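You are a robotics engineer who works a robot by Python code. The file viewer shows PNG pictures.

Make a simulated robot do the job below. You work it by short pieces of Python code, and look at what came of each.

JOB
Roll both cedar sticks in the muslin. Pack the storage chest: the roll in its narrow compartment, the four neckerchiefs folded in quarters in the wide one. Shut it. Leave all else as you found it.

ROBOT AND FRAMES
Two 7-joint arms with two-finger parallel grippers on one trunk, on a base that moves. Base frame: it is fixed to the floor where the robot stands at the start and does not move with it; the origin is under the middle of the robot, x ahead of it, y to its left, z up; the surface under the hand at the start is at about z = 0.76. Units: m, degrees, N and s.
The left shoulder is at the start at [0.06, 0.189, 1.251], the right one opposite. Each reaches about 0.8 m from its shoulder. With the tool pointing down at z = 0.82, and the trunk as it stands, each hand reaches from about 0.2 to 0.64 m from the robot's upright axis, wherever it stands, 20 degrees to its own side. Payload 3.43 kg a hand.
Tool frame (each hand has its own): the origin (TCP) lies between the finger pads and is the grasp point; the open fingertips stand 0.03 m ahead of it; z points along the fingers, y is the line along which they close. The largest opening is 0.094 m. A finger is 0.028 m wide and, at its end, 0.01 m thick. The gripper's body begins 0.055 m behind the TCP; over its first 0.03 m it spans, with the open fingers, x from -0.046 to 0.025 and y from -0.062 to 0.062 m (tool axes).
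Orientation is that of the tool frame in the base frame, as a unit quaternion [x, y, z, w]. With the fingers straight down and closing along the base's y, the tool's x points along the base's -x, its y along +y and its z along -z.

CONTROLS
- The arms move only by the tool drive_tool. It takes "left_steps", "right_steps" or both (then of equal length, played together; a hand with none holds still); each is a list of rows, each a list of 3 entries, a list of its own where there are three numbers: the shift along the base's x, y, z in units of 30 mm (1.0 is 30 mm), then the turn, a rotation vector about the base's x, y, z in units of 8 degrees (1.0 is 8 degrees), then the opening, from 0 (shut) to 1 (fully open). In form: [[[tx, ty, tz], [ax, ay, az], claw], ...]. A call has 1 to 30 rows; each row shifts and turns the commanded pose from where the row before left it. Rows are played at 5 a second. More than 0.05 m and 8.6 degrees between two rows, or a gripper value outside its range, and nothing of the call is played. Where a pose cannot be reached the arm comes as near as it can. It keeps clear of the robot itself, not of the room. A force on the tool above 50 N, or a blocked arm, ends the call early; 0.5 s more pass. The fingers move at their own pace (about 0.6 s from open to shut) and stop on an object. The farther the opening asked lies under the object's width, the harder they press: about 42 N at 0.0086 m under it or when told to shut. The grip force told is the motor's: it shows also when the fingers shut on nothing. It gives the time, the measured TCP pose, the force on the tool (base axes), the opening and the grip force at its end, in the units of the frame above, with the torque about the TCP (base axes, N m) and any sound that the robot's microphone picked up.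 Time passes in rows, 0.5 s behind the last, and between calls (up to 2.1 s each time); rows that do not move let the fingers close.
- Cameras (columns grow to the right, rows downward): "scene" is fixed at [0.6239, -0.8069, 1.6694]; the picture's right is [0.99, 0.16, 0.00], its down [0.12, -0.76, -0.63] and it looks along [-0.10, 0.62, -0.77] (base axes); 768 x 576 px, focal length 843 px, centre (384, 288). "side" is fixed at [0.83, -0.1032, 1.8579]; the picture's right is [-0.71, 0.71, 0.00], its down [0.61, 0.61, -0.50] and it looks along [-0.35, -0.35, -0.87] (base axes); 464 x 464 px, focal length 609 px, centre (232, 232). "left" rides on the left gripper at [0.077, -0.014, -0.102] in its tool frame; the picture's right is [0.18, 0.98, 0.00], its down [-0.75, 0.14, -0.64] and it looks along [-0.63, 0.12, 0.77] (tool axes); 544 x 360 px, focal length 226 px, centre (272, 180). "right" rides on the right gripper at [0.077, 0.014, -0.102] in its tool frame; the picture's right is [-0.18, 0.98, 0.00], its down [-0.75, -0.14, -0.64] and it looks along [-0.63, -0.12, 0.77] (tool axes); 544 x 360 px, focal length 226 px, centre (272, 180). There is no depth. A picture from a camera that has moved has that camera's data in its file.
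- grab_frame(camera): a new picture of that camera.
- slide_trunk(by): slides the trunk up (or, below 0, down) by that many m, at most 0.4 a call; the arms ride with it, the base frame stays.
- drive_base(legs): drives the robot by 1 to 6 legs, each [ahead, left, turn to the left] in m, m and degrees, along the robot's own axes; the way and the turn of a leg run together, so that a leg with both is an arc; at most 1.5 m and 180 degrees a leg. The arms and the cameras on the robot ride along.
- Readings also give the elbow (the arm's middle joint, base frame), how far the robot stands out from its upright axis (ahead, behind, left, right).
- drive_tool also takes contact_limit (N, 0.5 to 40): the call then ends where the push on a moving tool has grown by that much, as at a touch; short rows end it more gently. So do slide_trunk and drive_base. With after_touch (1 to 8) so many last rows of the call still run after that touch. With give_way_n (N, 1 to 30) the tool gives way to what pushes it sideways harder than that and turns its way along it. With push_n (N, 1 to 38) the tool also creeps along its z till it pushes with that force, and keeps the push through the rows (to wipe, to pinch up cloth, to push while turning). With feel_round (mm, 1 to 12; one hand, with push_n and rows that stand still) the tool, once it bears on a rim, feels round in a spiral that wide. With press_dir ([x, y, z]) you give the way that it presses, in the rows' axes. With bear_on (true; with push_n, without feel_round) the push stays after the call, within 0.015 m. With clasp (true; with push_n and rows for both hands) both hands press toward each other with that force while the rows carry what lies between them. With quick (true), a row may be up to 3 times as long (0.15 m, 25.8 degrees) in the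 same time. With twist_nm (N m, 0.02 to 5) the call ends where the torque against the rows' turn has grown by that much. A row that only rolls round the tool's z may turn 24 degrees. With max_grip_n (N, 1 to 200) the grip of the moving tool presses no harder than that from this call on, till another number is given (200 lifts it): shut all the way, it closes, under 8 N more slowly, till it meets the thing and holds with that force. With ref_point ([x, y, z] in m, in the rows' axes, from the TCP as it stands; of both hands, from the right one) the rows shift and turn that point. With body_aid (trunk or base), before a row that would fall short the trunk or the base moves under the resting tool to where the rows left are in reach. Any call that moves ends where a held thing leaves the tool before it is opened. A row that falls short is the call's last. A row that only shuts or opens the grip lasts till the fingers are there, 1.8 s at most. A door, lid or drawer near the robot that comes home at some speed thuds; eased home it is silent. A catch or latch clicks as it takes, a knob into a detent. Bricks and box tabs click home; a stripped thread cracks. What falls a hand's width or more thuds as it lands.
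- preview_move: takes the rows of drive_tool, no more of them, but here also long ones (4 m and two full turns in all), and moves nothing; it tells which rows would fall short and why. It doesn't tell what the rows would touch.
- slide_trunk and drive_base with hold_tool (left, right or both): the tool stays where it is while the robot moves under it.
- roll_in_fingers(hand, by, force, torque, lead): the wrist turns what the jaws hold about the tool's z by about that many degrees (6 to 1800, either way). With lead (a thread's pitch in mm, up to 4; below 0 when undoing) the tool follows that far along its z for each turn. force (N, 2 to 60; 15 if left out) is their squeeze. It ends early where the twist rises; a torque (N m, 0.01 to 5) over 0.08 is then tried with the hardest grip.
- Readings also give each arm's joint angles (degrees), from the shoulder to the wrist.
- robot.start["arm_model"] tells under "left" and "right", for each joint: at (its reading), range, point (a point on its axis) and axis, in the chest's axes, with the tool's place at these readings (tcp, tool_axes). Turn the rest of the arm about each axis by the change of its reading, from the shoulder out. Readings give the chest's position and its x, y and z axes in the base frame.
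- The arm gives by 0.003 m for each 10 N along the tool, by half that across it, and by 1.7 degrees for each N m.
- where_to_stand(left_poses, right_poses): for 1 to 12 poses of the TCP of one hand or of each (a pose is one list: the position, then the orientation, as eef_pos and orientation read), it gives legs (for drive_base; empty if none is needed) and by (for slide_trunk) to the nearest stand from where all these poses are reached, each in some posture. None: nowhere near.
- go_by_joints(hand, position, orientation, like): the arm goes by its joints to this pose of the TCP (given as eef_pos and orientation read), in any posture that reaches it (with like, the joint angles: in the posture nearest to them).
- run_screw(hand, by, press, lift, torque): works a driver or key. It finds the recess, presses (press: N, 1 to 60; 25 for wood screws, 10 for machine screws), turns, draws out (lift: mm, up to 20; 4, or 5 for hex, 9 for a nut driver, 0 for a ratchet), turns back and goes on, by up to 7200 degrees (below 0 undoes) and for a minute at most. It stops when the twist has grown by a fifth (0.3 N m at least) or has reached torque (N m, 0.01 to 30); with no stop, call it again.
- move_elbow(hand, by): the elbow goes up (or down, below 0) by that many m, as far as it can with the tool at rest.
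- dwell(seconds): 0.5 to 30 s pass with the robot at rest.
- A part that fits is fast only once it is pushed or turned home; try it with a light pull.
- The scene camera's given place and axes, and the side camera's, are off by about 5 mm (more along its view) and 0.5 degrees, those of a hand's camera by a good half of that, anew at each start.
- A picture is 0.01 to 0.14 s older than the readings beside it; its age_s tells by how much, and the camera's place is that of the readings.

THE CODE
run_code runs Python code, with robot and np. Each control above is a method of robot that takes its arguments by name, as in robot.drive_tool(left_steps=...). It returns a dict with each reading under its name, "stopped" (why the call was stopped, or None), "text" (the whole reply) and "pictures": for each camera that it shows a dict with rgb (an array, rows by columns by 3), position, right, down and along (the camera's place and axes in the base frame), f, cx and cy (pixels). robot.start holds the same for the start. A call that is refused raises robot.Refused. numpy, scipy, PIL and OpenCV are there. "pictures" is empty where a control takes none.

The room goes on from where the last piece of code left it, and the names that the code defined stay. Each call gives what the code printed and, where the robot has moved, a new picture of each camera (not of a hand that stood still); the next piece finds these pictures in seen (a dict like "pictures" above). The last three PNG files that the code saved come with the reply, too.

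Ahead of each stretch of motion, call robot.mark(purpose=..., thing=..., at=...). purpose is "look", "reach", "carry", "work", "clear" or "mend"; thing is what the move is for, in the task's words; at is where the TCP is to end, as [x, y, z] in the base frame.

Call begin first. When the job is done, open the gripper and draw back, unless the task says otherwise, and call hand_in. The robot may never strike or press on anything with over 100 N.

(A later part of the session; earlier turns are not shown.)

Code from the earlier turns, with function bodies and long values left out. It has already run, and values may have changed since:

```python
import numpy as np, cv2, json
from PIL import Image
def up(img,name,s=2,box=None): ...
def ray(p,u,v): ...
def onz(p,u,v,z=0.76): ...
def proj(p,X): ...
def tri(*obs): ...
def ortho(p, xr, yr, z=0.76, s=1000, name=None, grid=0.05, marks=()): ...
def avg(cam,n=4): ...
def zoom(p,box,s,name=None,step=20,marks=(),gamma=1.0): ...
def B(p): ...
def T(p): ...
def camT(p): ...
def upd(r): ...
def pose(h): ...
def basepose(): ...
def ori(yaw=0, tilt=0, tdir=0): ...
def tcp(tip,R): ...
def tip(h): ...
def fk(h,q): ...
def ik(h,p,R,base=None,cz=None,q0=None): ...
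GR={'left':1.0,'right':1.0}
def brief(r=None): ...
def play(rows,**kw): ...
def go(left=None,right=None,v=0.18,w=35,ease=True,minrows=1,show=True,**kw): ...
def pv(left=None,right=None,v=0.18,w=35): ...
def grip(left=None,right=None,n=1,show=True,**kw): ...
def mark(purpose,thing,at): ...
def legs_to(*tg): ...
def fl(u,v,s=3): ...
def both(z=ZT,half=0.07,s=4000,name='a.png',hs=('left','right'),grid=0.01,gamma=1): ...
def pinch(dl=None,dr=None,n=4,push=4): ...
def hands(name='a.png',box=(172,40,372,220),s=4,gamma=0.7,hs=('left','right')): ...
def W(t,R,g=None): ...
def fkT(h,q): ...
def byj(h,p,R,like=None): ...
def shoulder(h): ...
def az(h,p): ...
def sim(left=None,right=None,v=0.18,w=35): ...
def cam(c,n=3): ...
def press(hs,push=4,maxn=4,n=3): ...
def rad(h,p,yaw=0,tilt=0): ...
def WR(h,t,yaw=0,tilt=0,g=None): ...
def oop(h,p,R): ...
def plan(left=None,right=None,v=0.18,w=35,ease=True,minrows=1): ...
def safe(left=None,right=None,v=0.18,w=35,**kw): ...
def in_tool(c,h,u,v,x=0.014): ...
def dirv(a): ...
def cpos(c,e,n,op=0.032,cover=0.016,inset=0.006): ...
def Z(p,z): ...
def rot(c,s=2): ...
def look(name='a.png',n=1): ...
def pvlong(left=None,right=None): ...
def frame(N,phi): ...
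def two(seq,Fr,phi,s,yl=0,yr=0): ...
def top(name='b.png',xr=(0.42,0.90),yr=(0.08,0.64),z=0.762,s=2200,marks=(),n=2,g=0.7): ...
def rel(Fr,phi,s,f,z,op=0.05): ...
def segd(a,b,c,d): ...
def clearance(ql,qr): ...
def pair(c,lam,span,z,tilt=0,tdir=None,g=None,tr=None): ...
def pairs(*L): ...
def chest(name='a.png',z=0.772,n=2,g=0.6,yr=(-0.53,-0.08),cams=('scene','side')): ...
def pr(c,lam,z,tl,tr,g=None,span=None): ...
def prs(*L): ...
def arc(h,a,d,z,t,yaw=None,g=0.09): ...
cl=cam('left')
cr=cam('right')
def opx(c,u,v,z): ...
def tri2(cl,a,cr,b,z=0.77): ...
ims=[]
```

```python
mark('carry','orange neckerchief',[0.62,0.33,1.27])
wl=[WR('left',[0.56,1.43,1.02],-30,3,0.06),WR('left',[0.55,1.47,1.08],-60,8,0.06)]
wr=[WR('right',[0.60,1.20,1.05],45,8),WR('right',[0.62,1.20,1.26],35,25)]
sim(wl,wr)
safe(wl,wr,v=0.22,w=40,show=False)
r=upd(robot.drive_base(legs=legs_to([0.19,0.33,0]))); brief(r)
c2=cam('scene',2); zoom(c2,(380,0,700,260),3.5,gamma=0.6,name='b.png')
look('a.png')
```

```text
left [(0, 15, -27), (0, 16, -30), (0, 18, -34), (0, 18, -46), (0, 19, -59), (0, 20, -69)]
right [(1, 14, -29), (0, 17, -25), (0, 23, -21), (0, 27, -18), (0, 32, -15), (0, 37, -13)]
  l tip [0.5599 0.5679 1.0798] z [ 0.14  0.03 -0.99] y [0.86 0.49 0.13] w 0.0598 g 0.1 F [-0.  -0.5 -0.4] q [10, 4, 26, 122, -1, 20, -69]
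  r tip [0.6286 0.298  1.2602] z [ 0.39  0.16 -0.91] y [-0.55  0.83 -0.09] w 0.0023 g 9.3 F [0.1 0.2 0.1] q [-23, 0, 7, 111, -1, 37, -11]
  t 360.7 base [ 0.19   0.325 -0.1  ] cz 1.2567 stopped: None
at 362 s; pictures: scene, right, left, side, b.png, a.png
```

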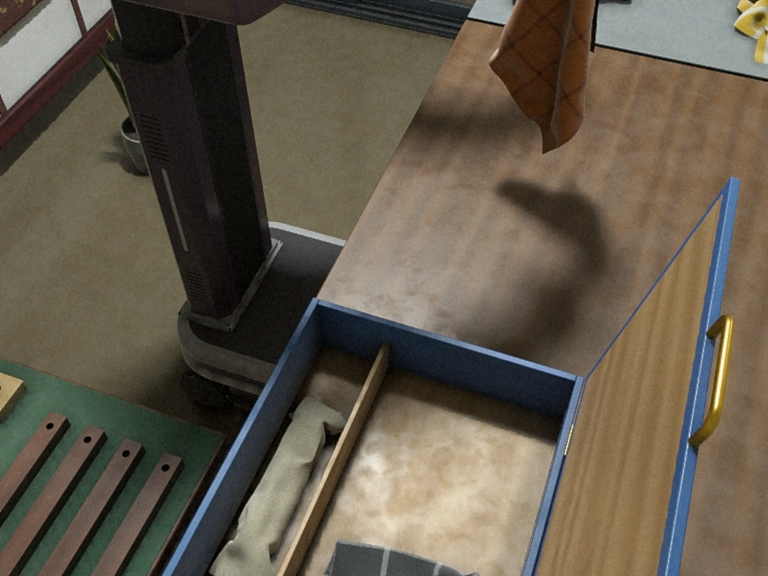

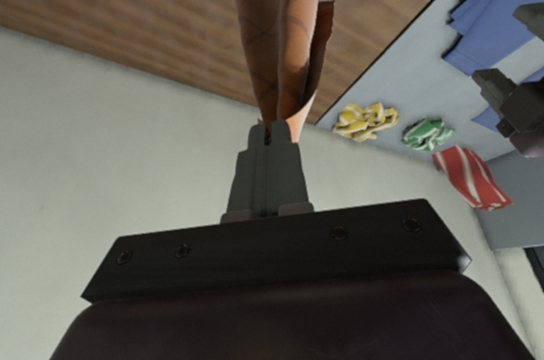

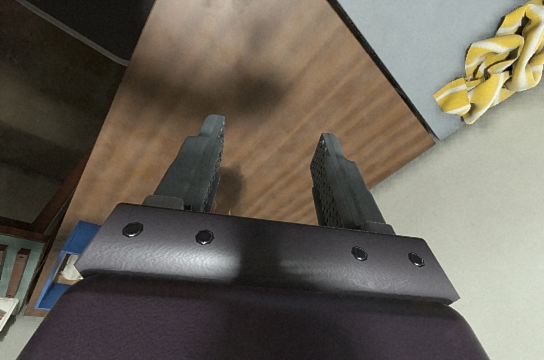

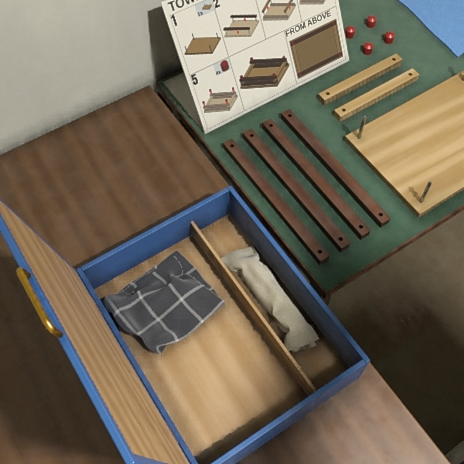

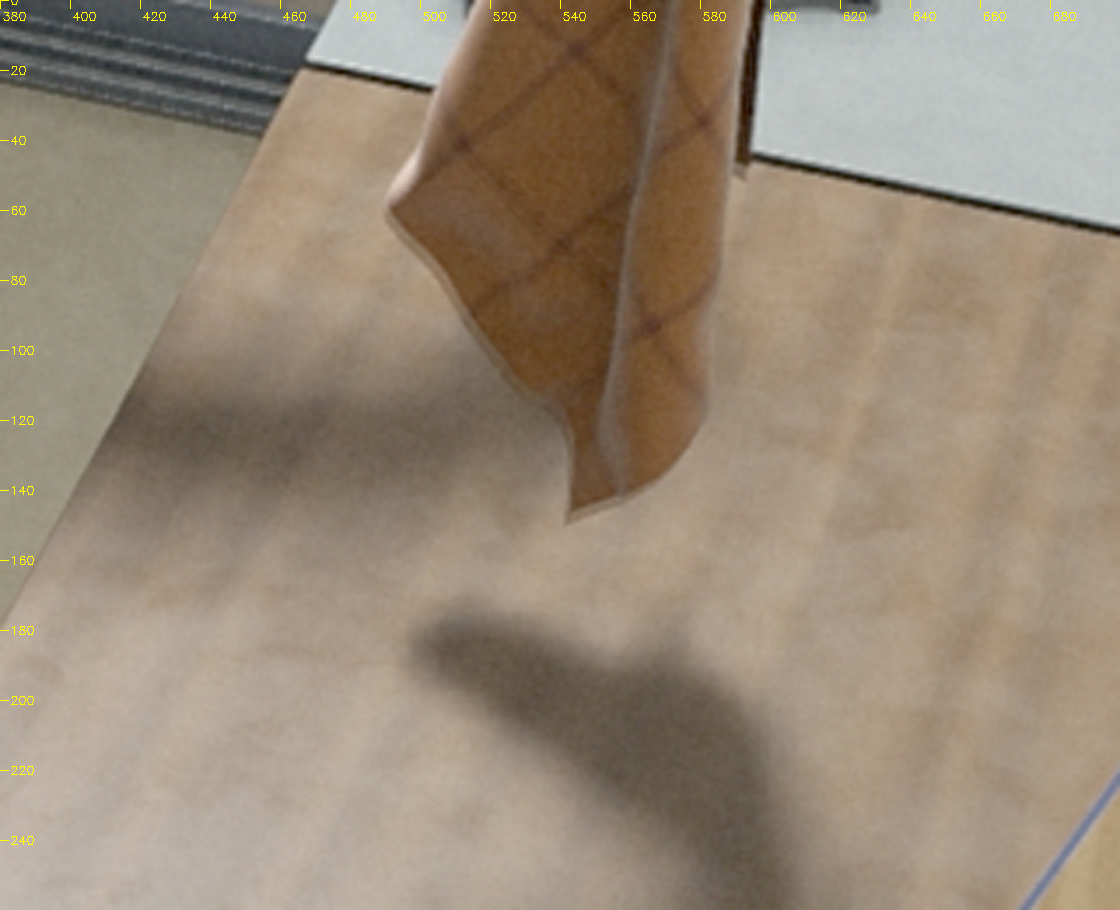

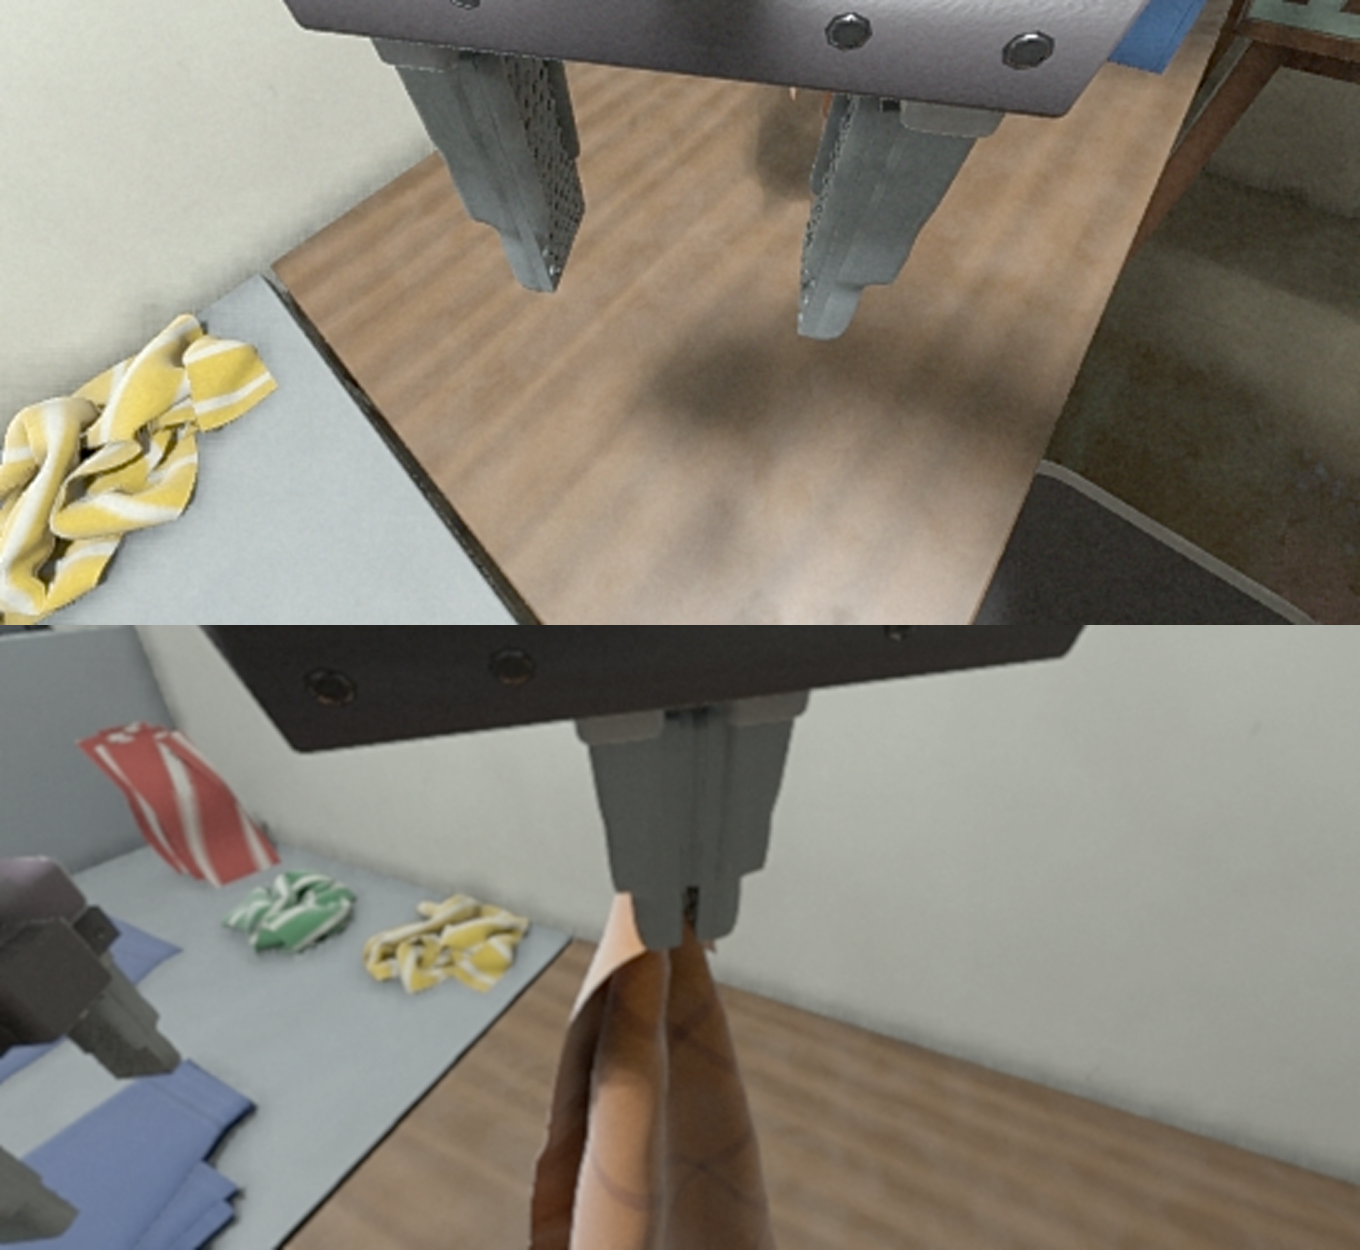

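```python
mark('work','orange neckerchief',[0.63,-0.02,0.92])
wr=[WR('right',[0.635,0.295,1.215],33,20),WR('right',[0.64,0.14,1.05],28,8),WR('right',[0.64,-0.02,0.89],25,0)]
wl=[WR('left',[0.555,0.56,1.07],-55,7,0.06),WR('left',[0.55,0.46,1.03],-30,3,0.06),WR('left',[0.55,0.32,0.96],0,0,0.06)]
safe(wl,wr,v=0.2,w=40)
top(xr=(0.42,0.90),yr=(-0.08,0.52),s=1800)
c=cam('left'); c['rgb']=(255*(c['rgb']/255.)**0.7).astype(np.uint8)
ortho(c,(0.42,0.90),(-0.08,0.52),z=0.765,s=1800,name='a.png');
```

```text
l tip [0.5496 0.3184 0.9604] z [-0.    0.01 -1.  ] y [-0.01  1.    0.01] w 0.0598 g 0.1 F [ 0.  -0.2  0. ] q [-33, 30, 30, 100, -1, 19, 34]
  r tip [ 0.6392 -0.0215  0.8893] z [-0.  0. -1.] y [-0.42  0.91  0.  ] w 0.0023 g 9.1 F [0.1 0.3 0.1] q [22, 52, 22, 84, 0, 22, -48]
  t 365.4 base [ 0.19   0.325 -0.1  ] cz 1.2568 stopped: None
  >> left joints allow a turn about the tool's z of: [200.0, -130.0] | right joints allow a turn about the tool's z of: [220.0, -120.0]
at 366 s; pictures: scene, right, left, side, b.png, a.png
```

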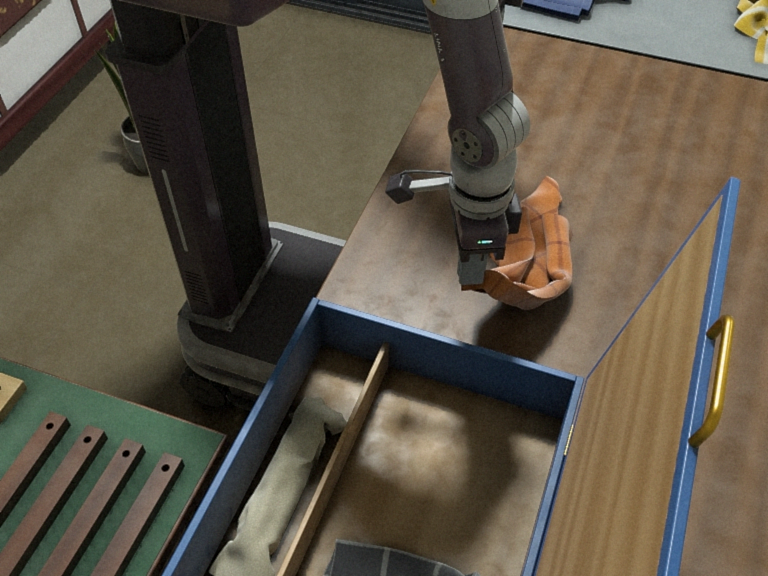

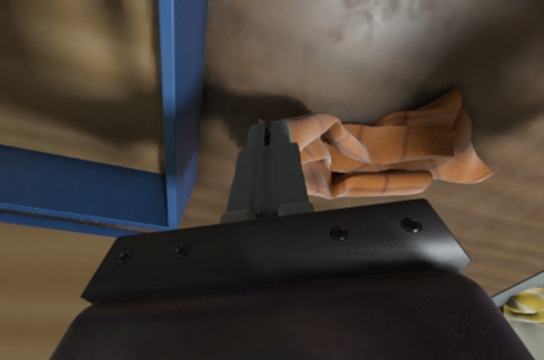

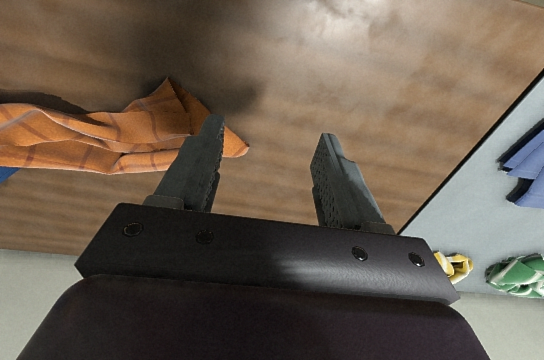

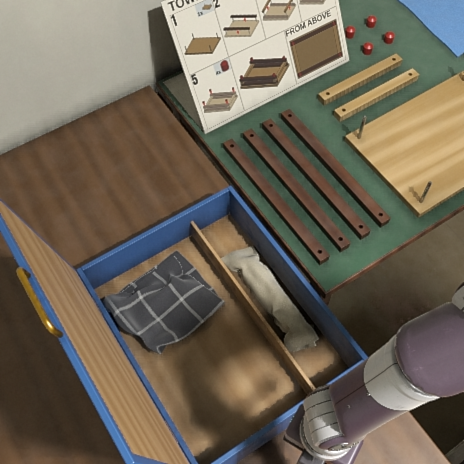

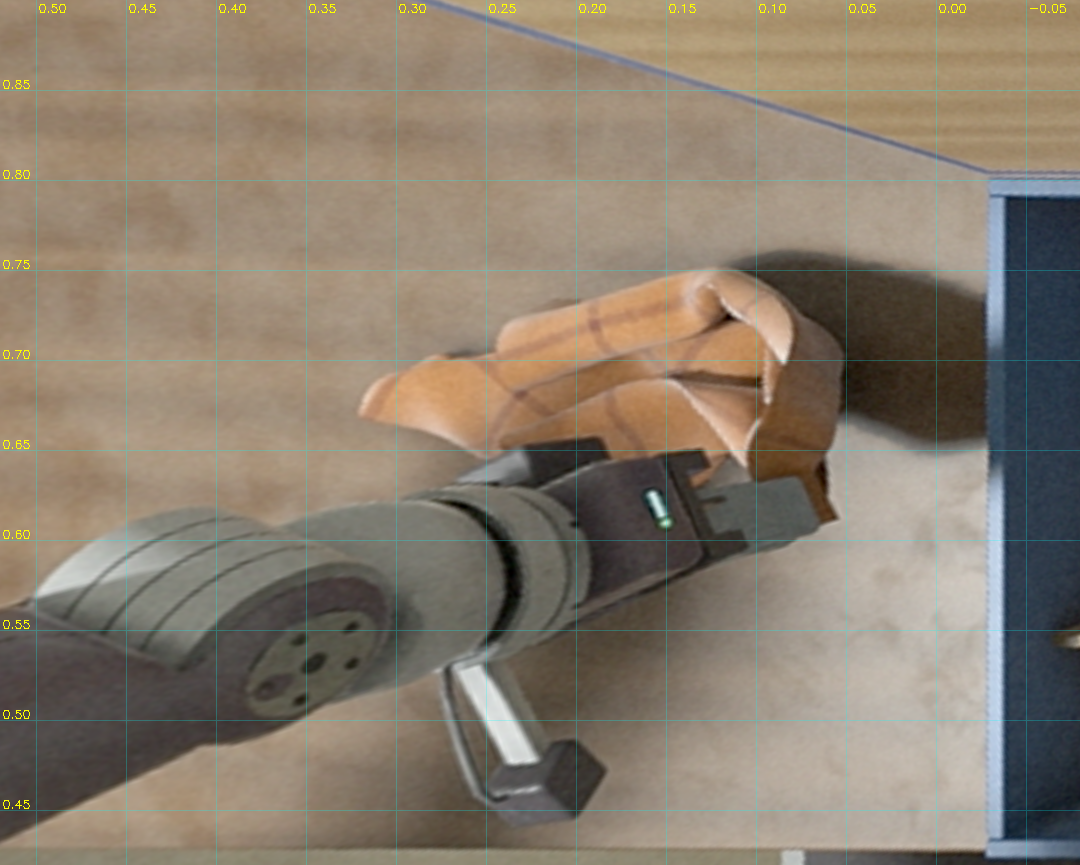

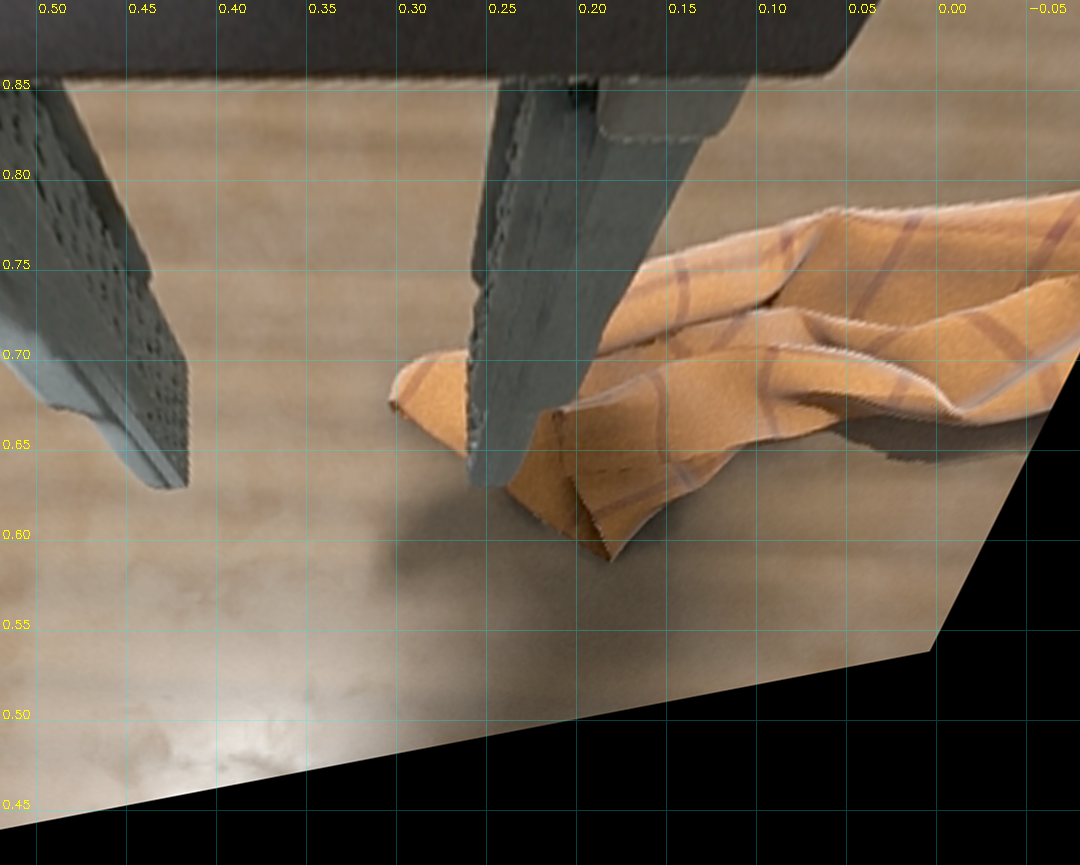

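```python
mark('reach','orange neckerchief',[0.665,0.185,0.80])
safe([WR('left',[0.655,0.19,0.84],16,0,0.055)],None,v=0.2,w=40)
c=cam('left'); c['rgb']=(255*(c['rgb']/255.)**0.7).astype(np.uint8)
a=ortho(c,(0.56,0.78),(0.06,0.32),z=0.775,s=3200)
c2=cam('right'); c2['rgb']=(255*(c2['rgb']/255.)**0.7).astype(np.uint8)
b=ortho(c2,(0.56,0.78),(0.06,0.32),z=0.775,s=3200)
Image.fromarray(np.hstack([a,b])).save('a.png')
hands('b.png',box=(122,0,422,220),s=4,gamma=0.6,hs=('left',))
```

```text
l tip [0.6554 0.1897 0.8395] z [ 0. -0. -1.] y [-0.27  0.96 -0.  ] w 0.054 g 0.1 F [ 0.  -0.6 -0.3] q [-39, 77, 12, 50, 0, 40, 55]
  r tip [ 0.6395 -0.0219  0.8893] z [-0.  0. -1.] y [-0.42  0.91  0.  ] w 0.0023 g 9.3 F [0.3 0.2 0.2] q [22, 52, 22, 85, 0, 21, -47]
  t 367.4 base [ 0.19   0.325 -0.1  ] cz 1.2566 stopped: None
  >> left joints allow a turn about the tool's z of: [220.0, -110.0]
at 367 s; pictures: scene, left, side, a.png, b.png
```

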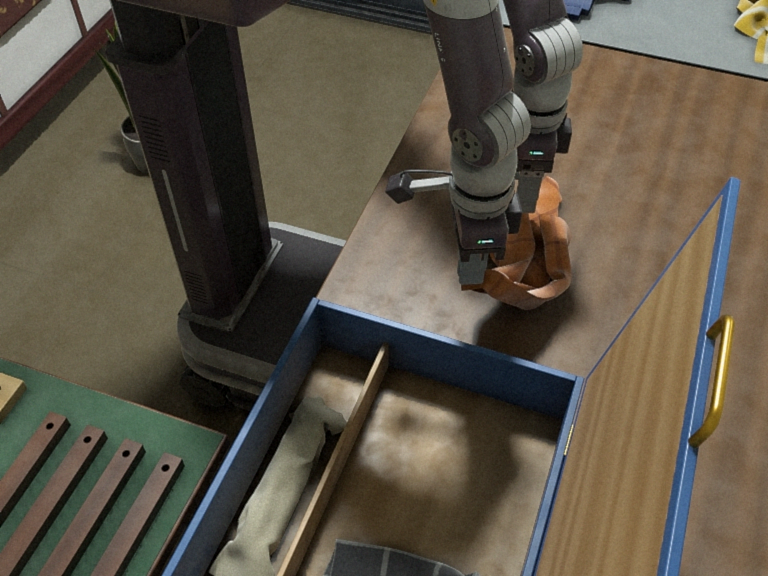

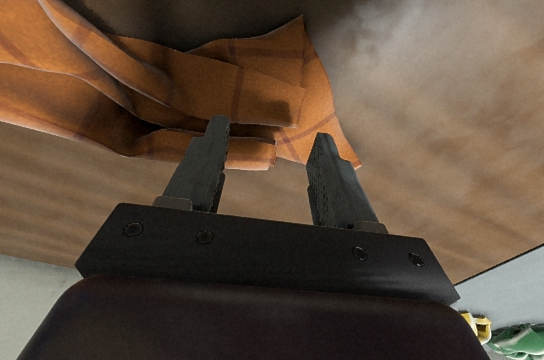

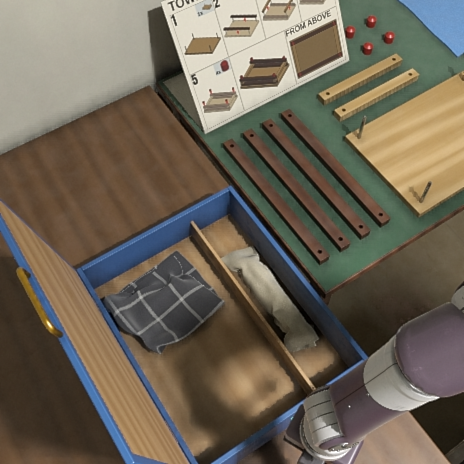

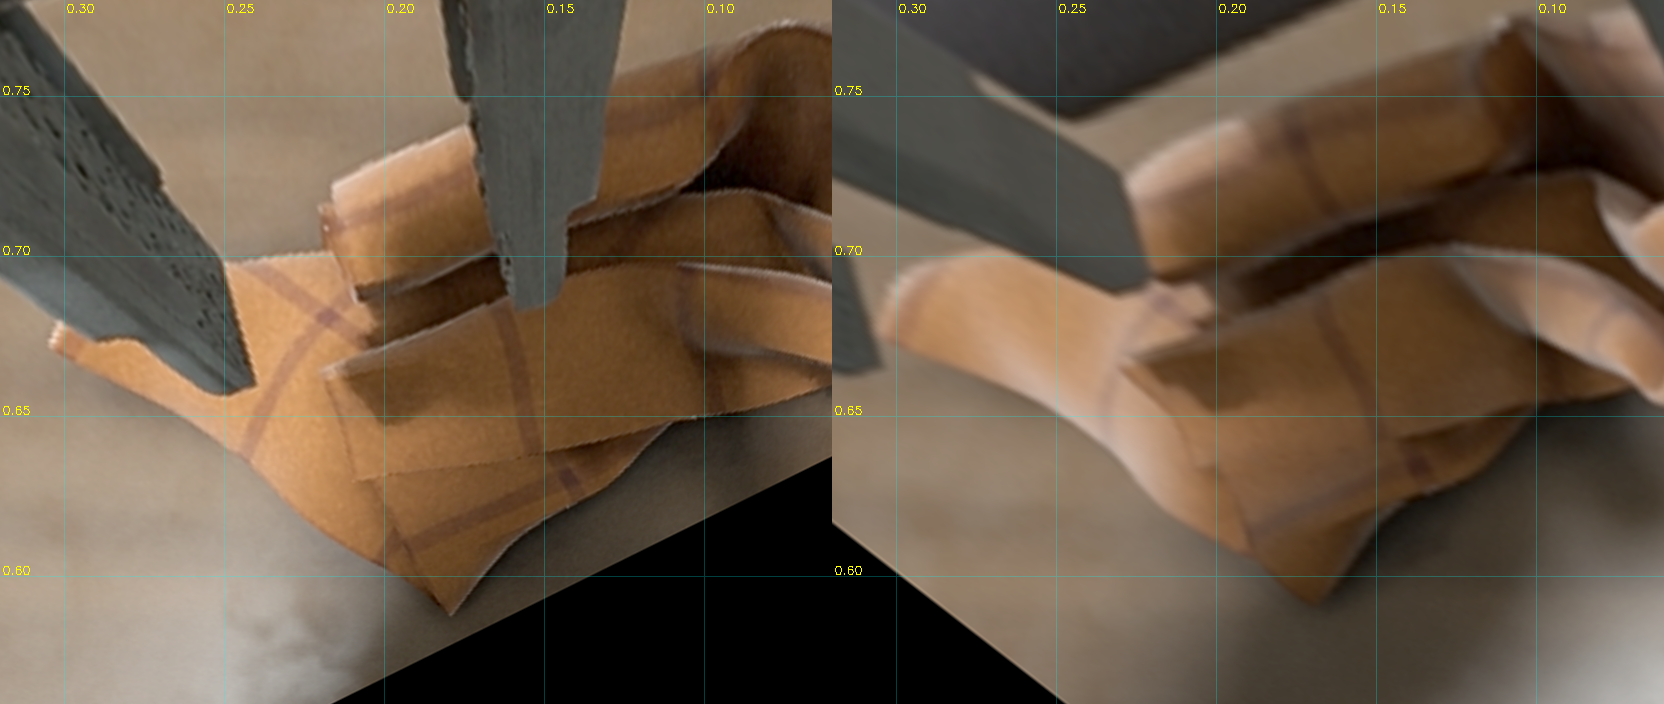

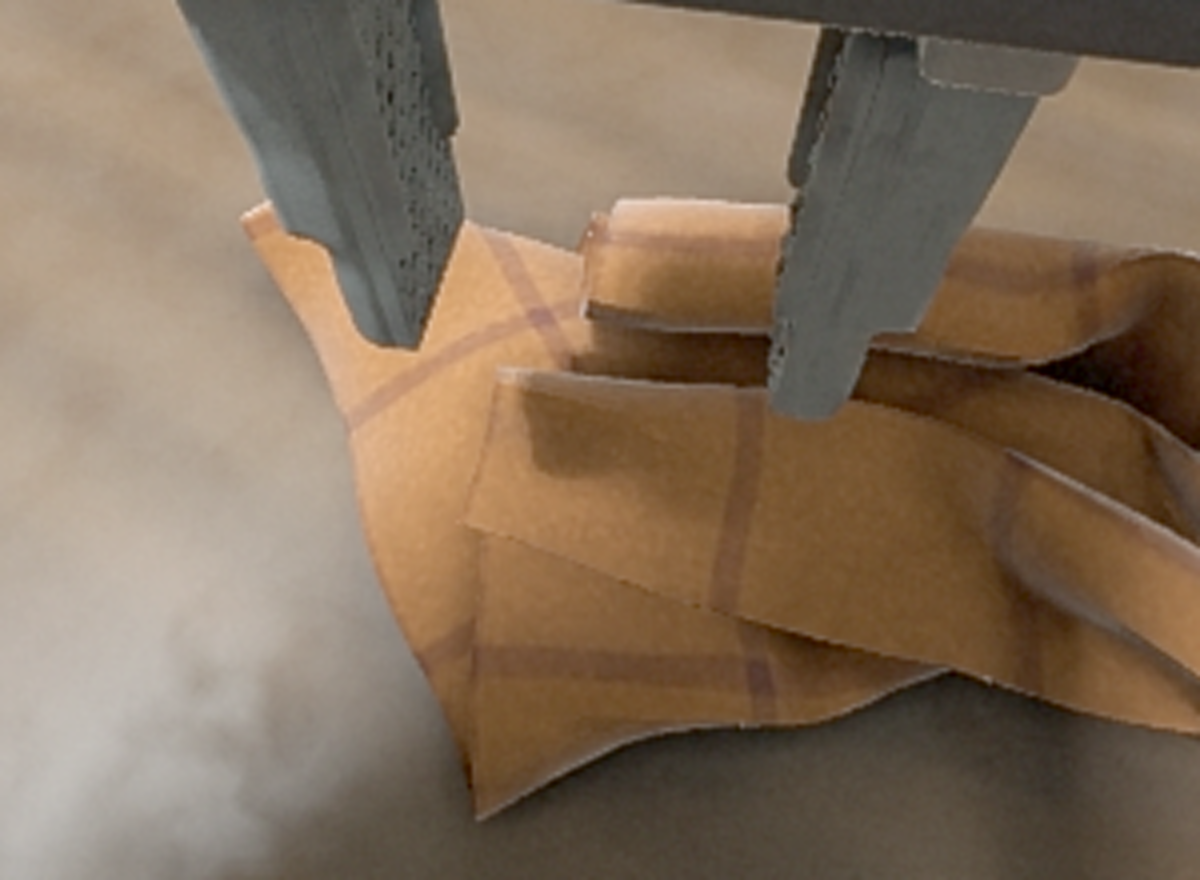

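```python
P=cpos((0.631,0.210),-79,11,0.042,0.023,0.010)
safe([WR('left',Z(P,0.79),11,0,0.042),WR('left',Z(P,0.765),11,0,0.042)],None,v=[0.12,0.06],show=False)
both(z=0.763,half=0.06,s=6000,gamma=0.6,hs=('left',))
press(['left'],push=9)
r=pinch(np.zeros(3),None,push=9)
```

```text
press [np.float64(7.9)] [np.float64(0.7606)]
  l tip [0.6467 0.181  0.7605] z [ 0.  0. -1.] y [-0.19  0.98  0.  ] w 0.0036 g 11.6 F [-1.6 -0.3  9.1] q [-40, 97, 6, 34, 0, 43, 52]
  r tip [ 0.6391 -0.0223  0.8895] z [-0.  0. -1.] y [-0.42  0.91  0.  ] w 0.0023 g 8.7 F [0.1 0.3 0. ] q [22, 52, 22, 84, 0, 22, -47]
  t 376.9 base [ 0.19   0.325 -0.1  ] cz 1.2566 stopped: None
  >> left joints allow a turn about the tool's z of: [220.0, -120.0]
at 377 s; pictures: scene, left, side, a.png
```

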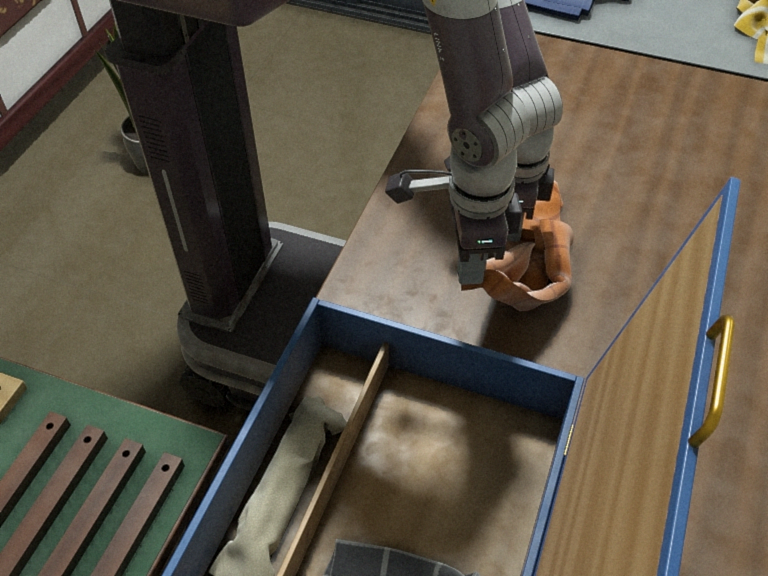

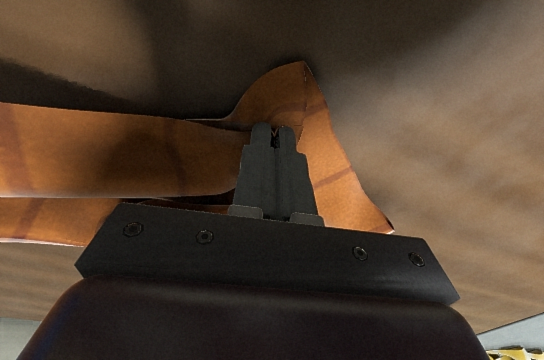

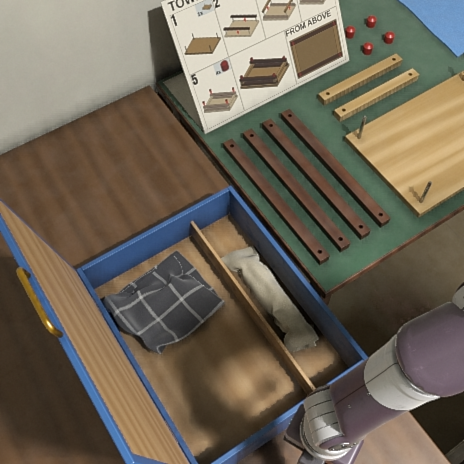

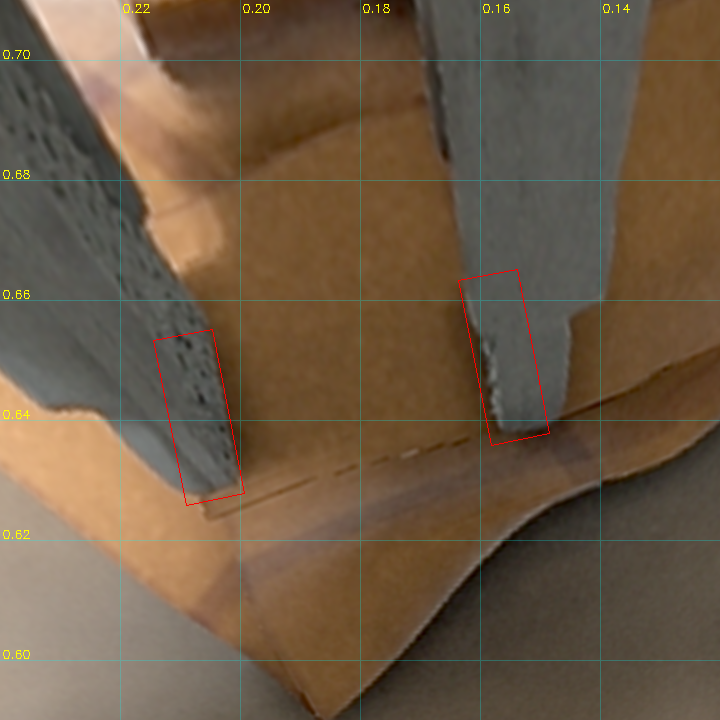

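```python
mark('work','orange neckerchief',[0.60,0.15,0.95])
safe([WR('left',[0.635,0.20,0.84],15,0),WR('left',[0.60,0.23,0.93],22,2)],[WR('right',[0.645,-0.01,0.90],25,0),WR('right',[0.66,0.015,0.94],25,2)],v=0.14)
hands('b.png',box=(72,0,472,240),s=2.2,gamma=0.6)
```

```text
l tip [0.5991 0.2302 0.9273] z [ 0.03 -0.03 -1.  ] y [-0.37  0.93 -0.04] w 0.0034 g 11.5 F [ 0.  -0.6 -0.3] q [-39, 46, 26, 79, 1, 27, 60]
  r tip [0.6603 0.0159 0.9408] z [ 0.03 -0.01 -1.  ] y [-0.42  0.91 -0.02] w 0.0023 g 9.9 F [-0.1  0.3 -0.1] q [16, 44, 21, 89, 0, 24, -41]
  t 379.6 base [ 0.19   0.325 -0.1  ] cz 1.2568 stopped: None
  >> left joints allow a turn about the tool's z of: [230.0, -110.0] | right joints allow a turn about the tool's z of: [210.0, -130.0]
at 380 s; pictures: scene, right, left, side, b.png
```

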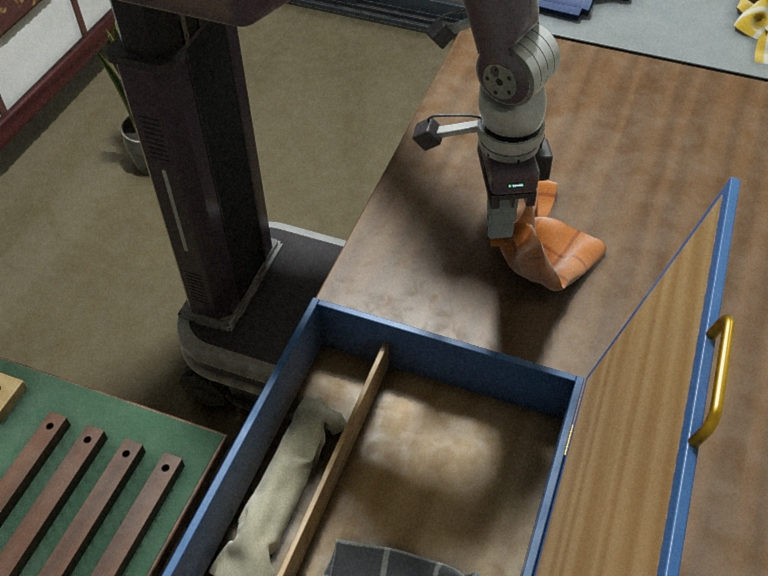

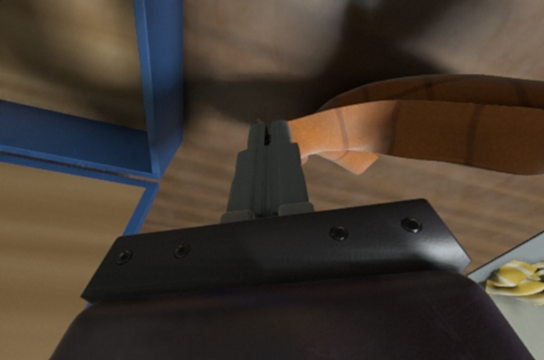

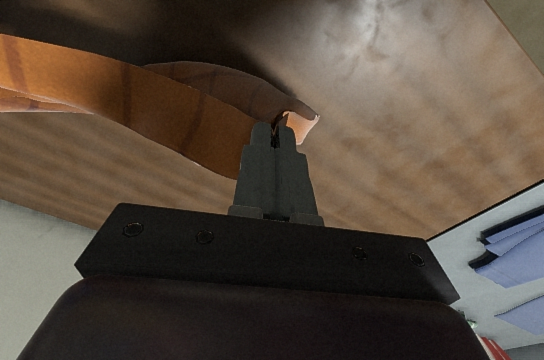

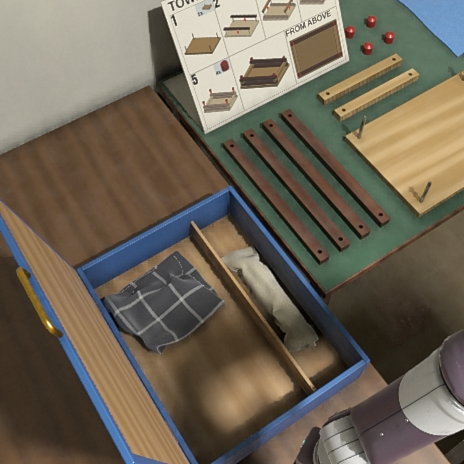

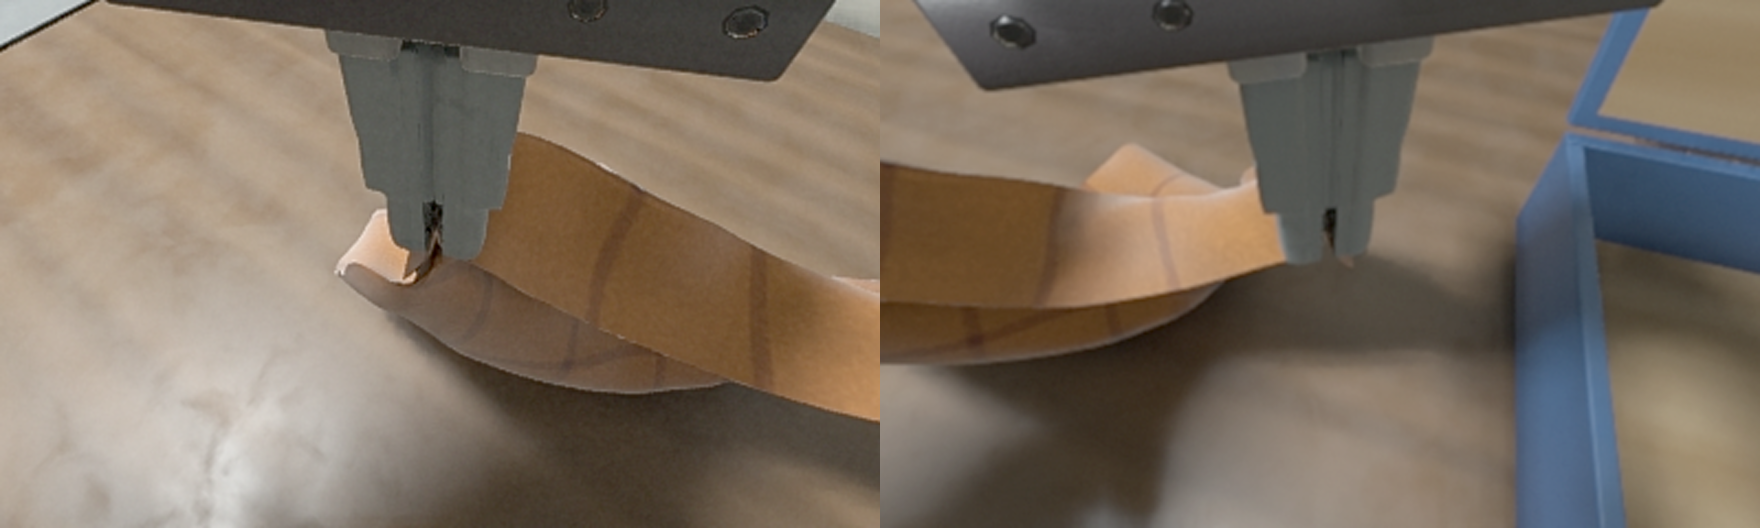

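```python
mark('mend','orange neckerchief',[0.59,0.22,0.79])
safe([WR('left',[0.60,0.225,0.84],18,0),WR('left',[0.60,0.222,0.765],14,0)],[WR('right',[0.65,0.015,0.87],20,0),WR('right',[0.645,0.015,0.82],15,0)],v=[0.15,0.1],show=False)
press(['left'],push=4)
d=dirv(104)*0.016
r=play({'left_steps':[[(B(d)/4/0.03).tolist(),[0,0,0],0.04/0.094*(i+1)/4] for i in range(4)]+[[[0,0,0],[0,0,0],0.04/0.094]]},push_n=4); brief(r)
both(z=0.762,half=0.08,s=5000,gamma=0.6,hs=('left',))
hands('b.png',box=(72,0,472,240),s=2.2,gamma=0.6)
```

```text
press [np.float64(1.4)] [np.float64(0.7617)]
  press [np.float64(3.4)] [np.float64(0.7613)]
  l tip [0.5964 0.2376 0.7611] z [ 0.  0. -1.] y [-0.24  0.97  0.  ] w 0.0399 g 0.6 F [-1.  -1.9  5.5] q [-39, 76, 24, 58, 0, 22, 53]
  r tip [0.6448 0.0139 0.8199] z [ 0.01 -0.   -1.  ] y [-0.26  0.97 -0.  ] w 0.0023 g 10.0 F [-0.1  0.3  0.2] q [17, 62, 24, 78, 0, 16, -32]
  t 385.3 base [ 0.19   0.325 -0.1  ] cz 1.2568 stopped: None
  >> left joints allow a turn about the tool's z of: [220.0, -120.0]
at 385 s; pictures: scene, right, left, side, a.png, b.png
```

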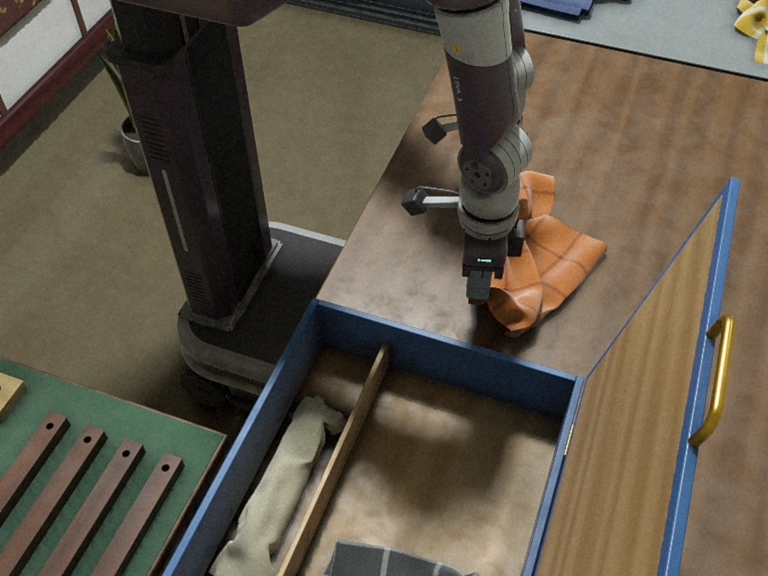

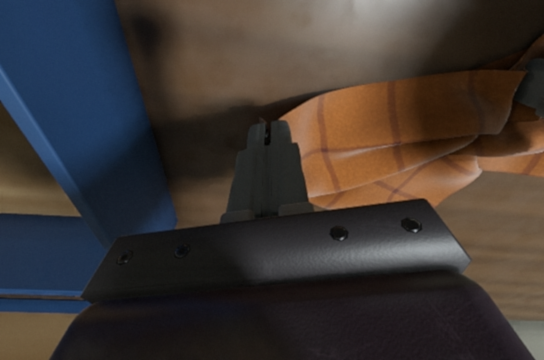

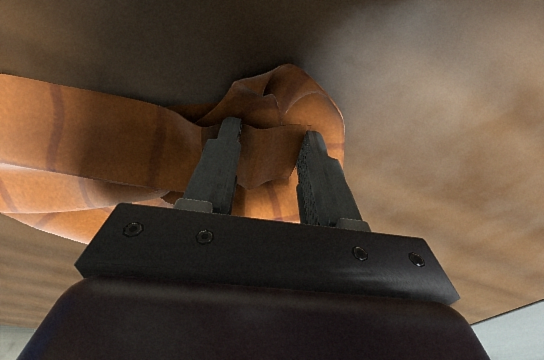

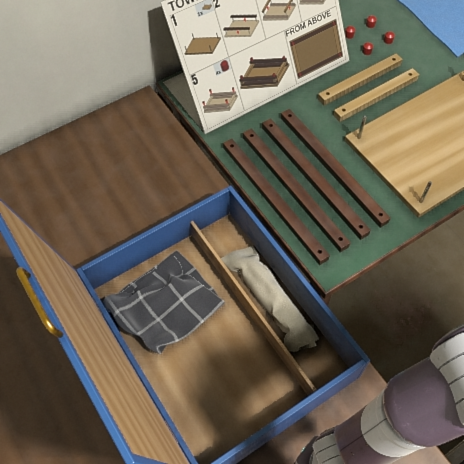

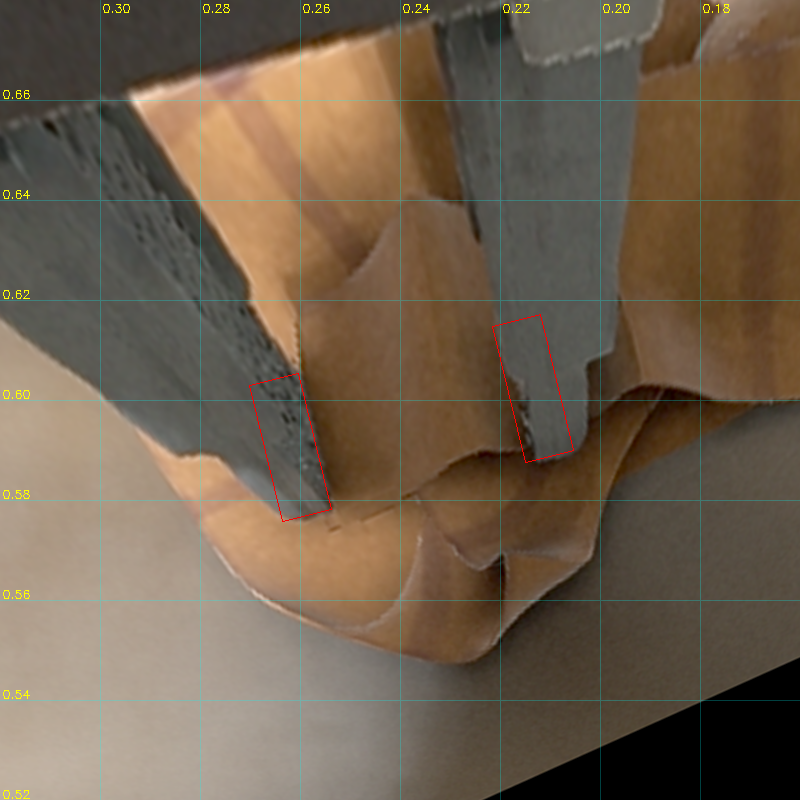

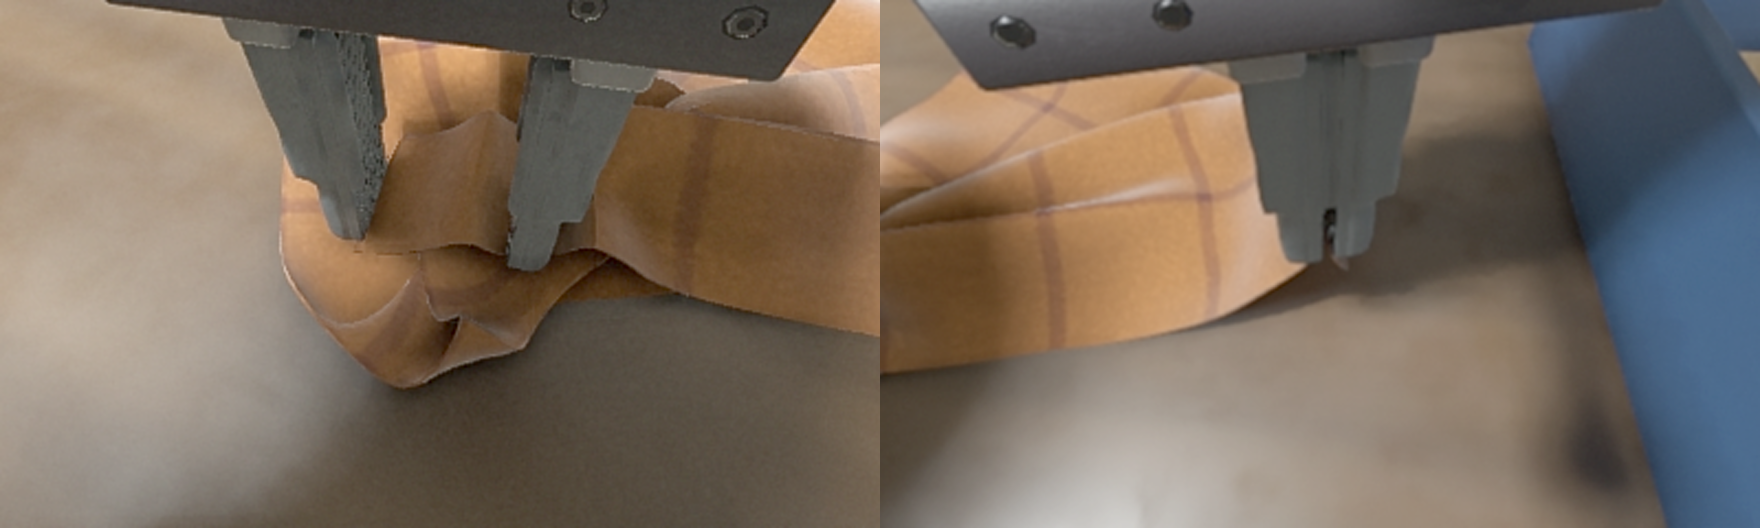

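```python
d=dirv(190)*0.08
r=play({'left_steps':[[(B(d)/8/0.03).tolist(),[0,0,0],GR['left']] for i in range(8)]},push_n=4); brief(r)
both(z=0.762,half=0.09,s=4500,gamma=0.6,hs=('left',))
hands('b.png',box=(72,0,472,240),s=2.2,gamma=0.6)
```

```text
l tip [0.5184 0.2236 0.7612] z [ 0.01  0.   -1.  ] y [-0.24  0.97 -0.  ] w 0.0397 g 0.7 F [1.7 0.  4.8] q [-47, 69, 31, 68, -1, 12, 62]
  r tip [0.6448 0.0141 0.8199] z [ 0.01 -0.   -1.  ] y [-0.26  0.97 -0.  ] w 0.0023 g 9.8 F [-0.2  0.3  0.2] q [17, 62, 24, 78, 0, 16, -32]
  t 387.4 base [ 0.19   0.325 -0.1  ] cz 1.2566 stopped: None
  >> left joints allow a turn about the tool's z of: [230.0, -110.0]
at 388 s; pictures: scene, left, side, a.png, b.png
```

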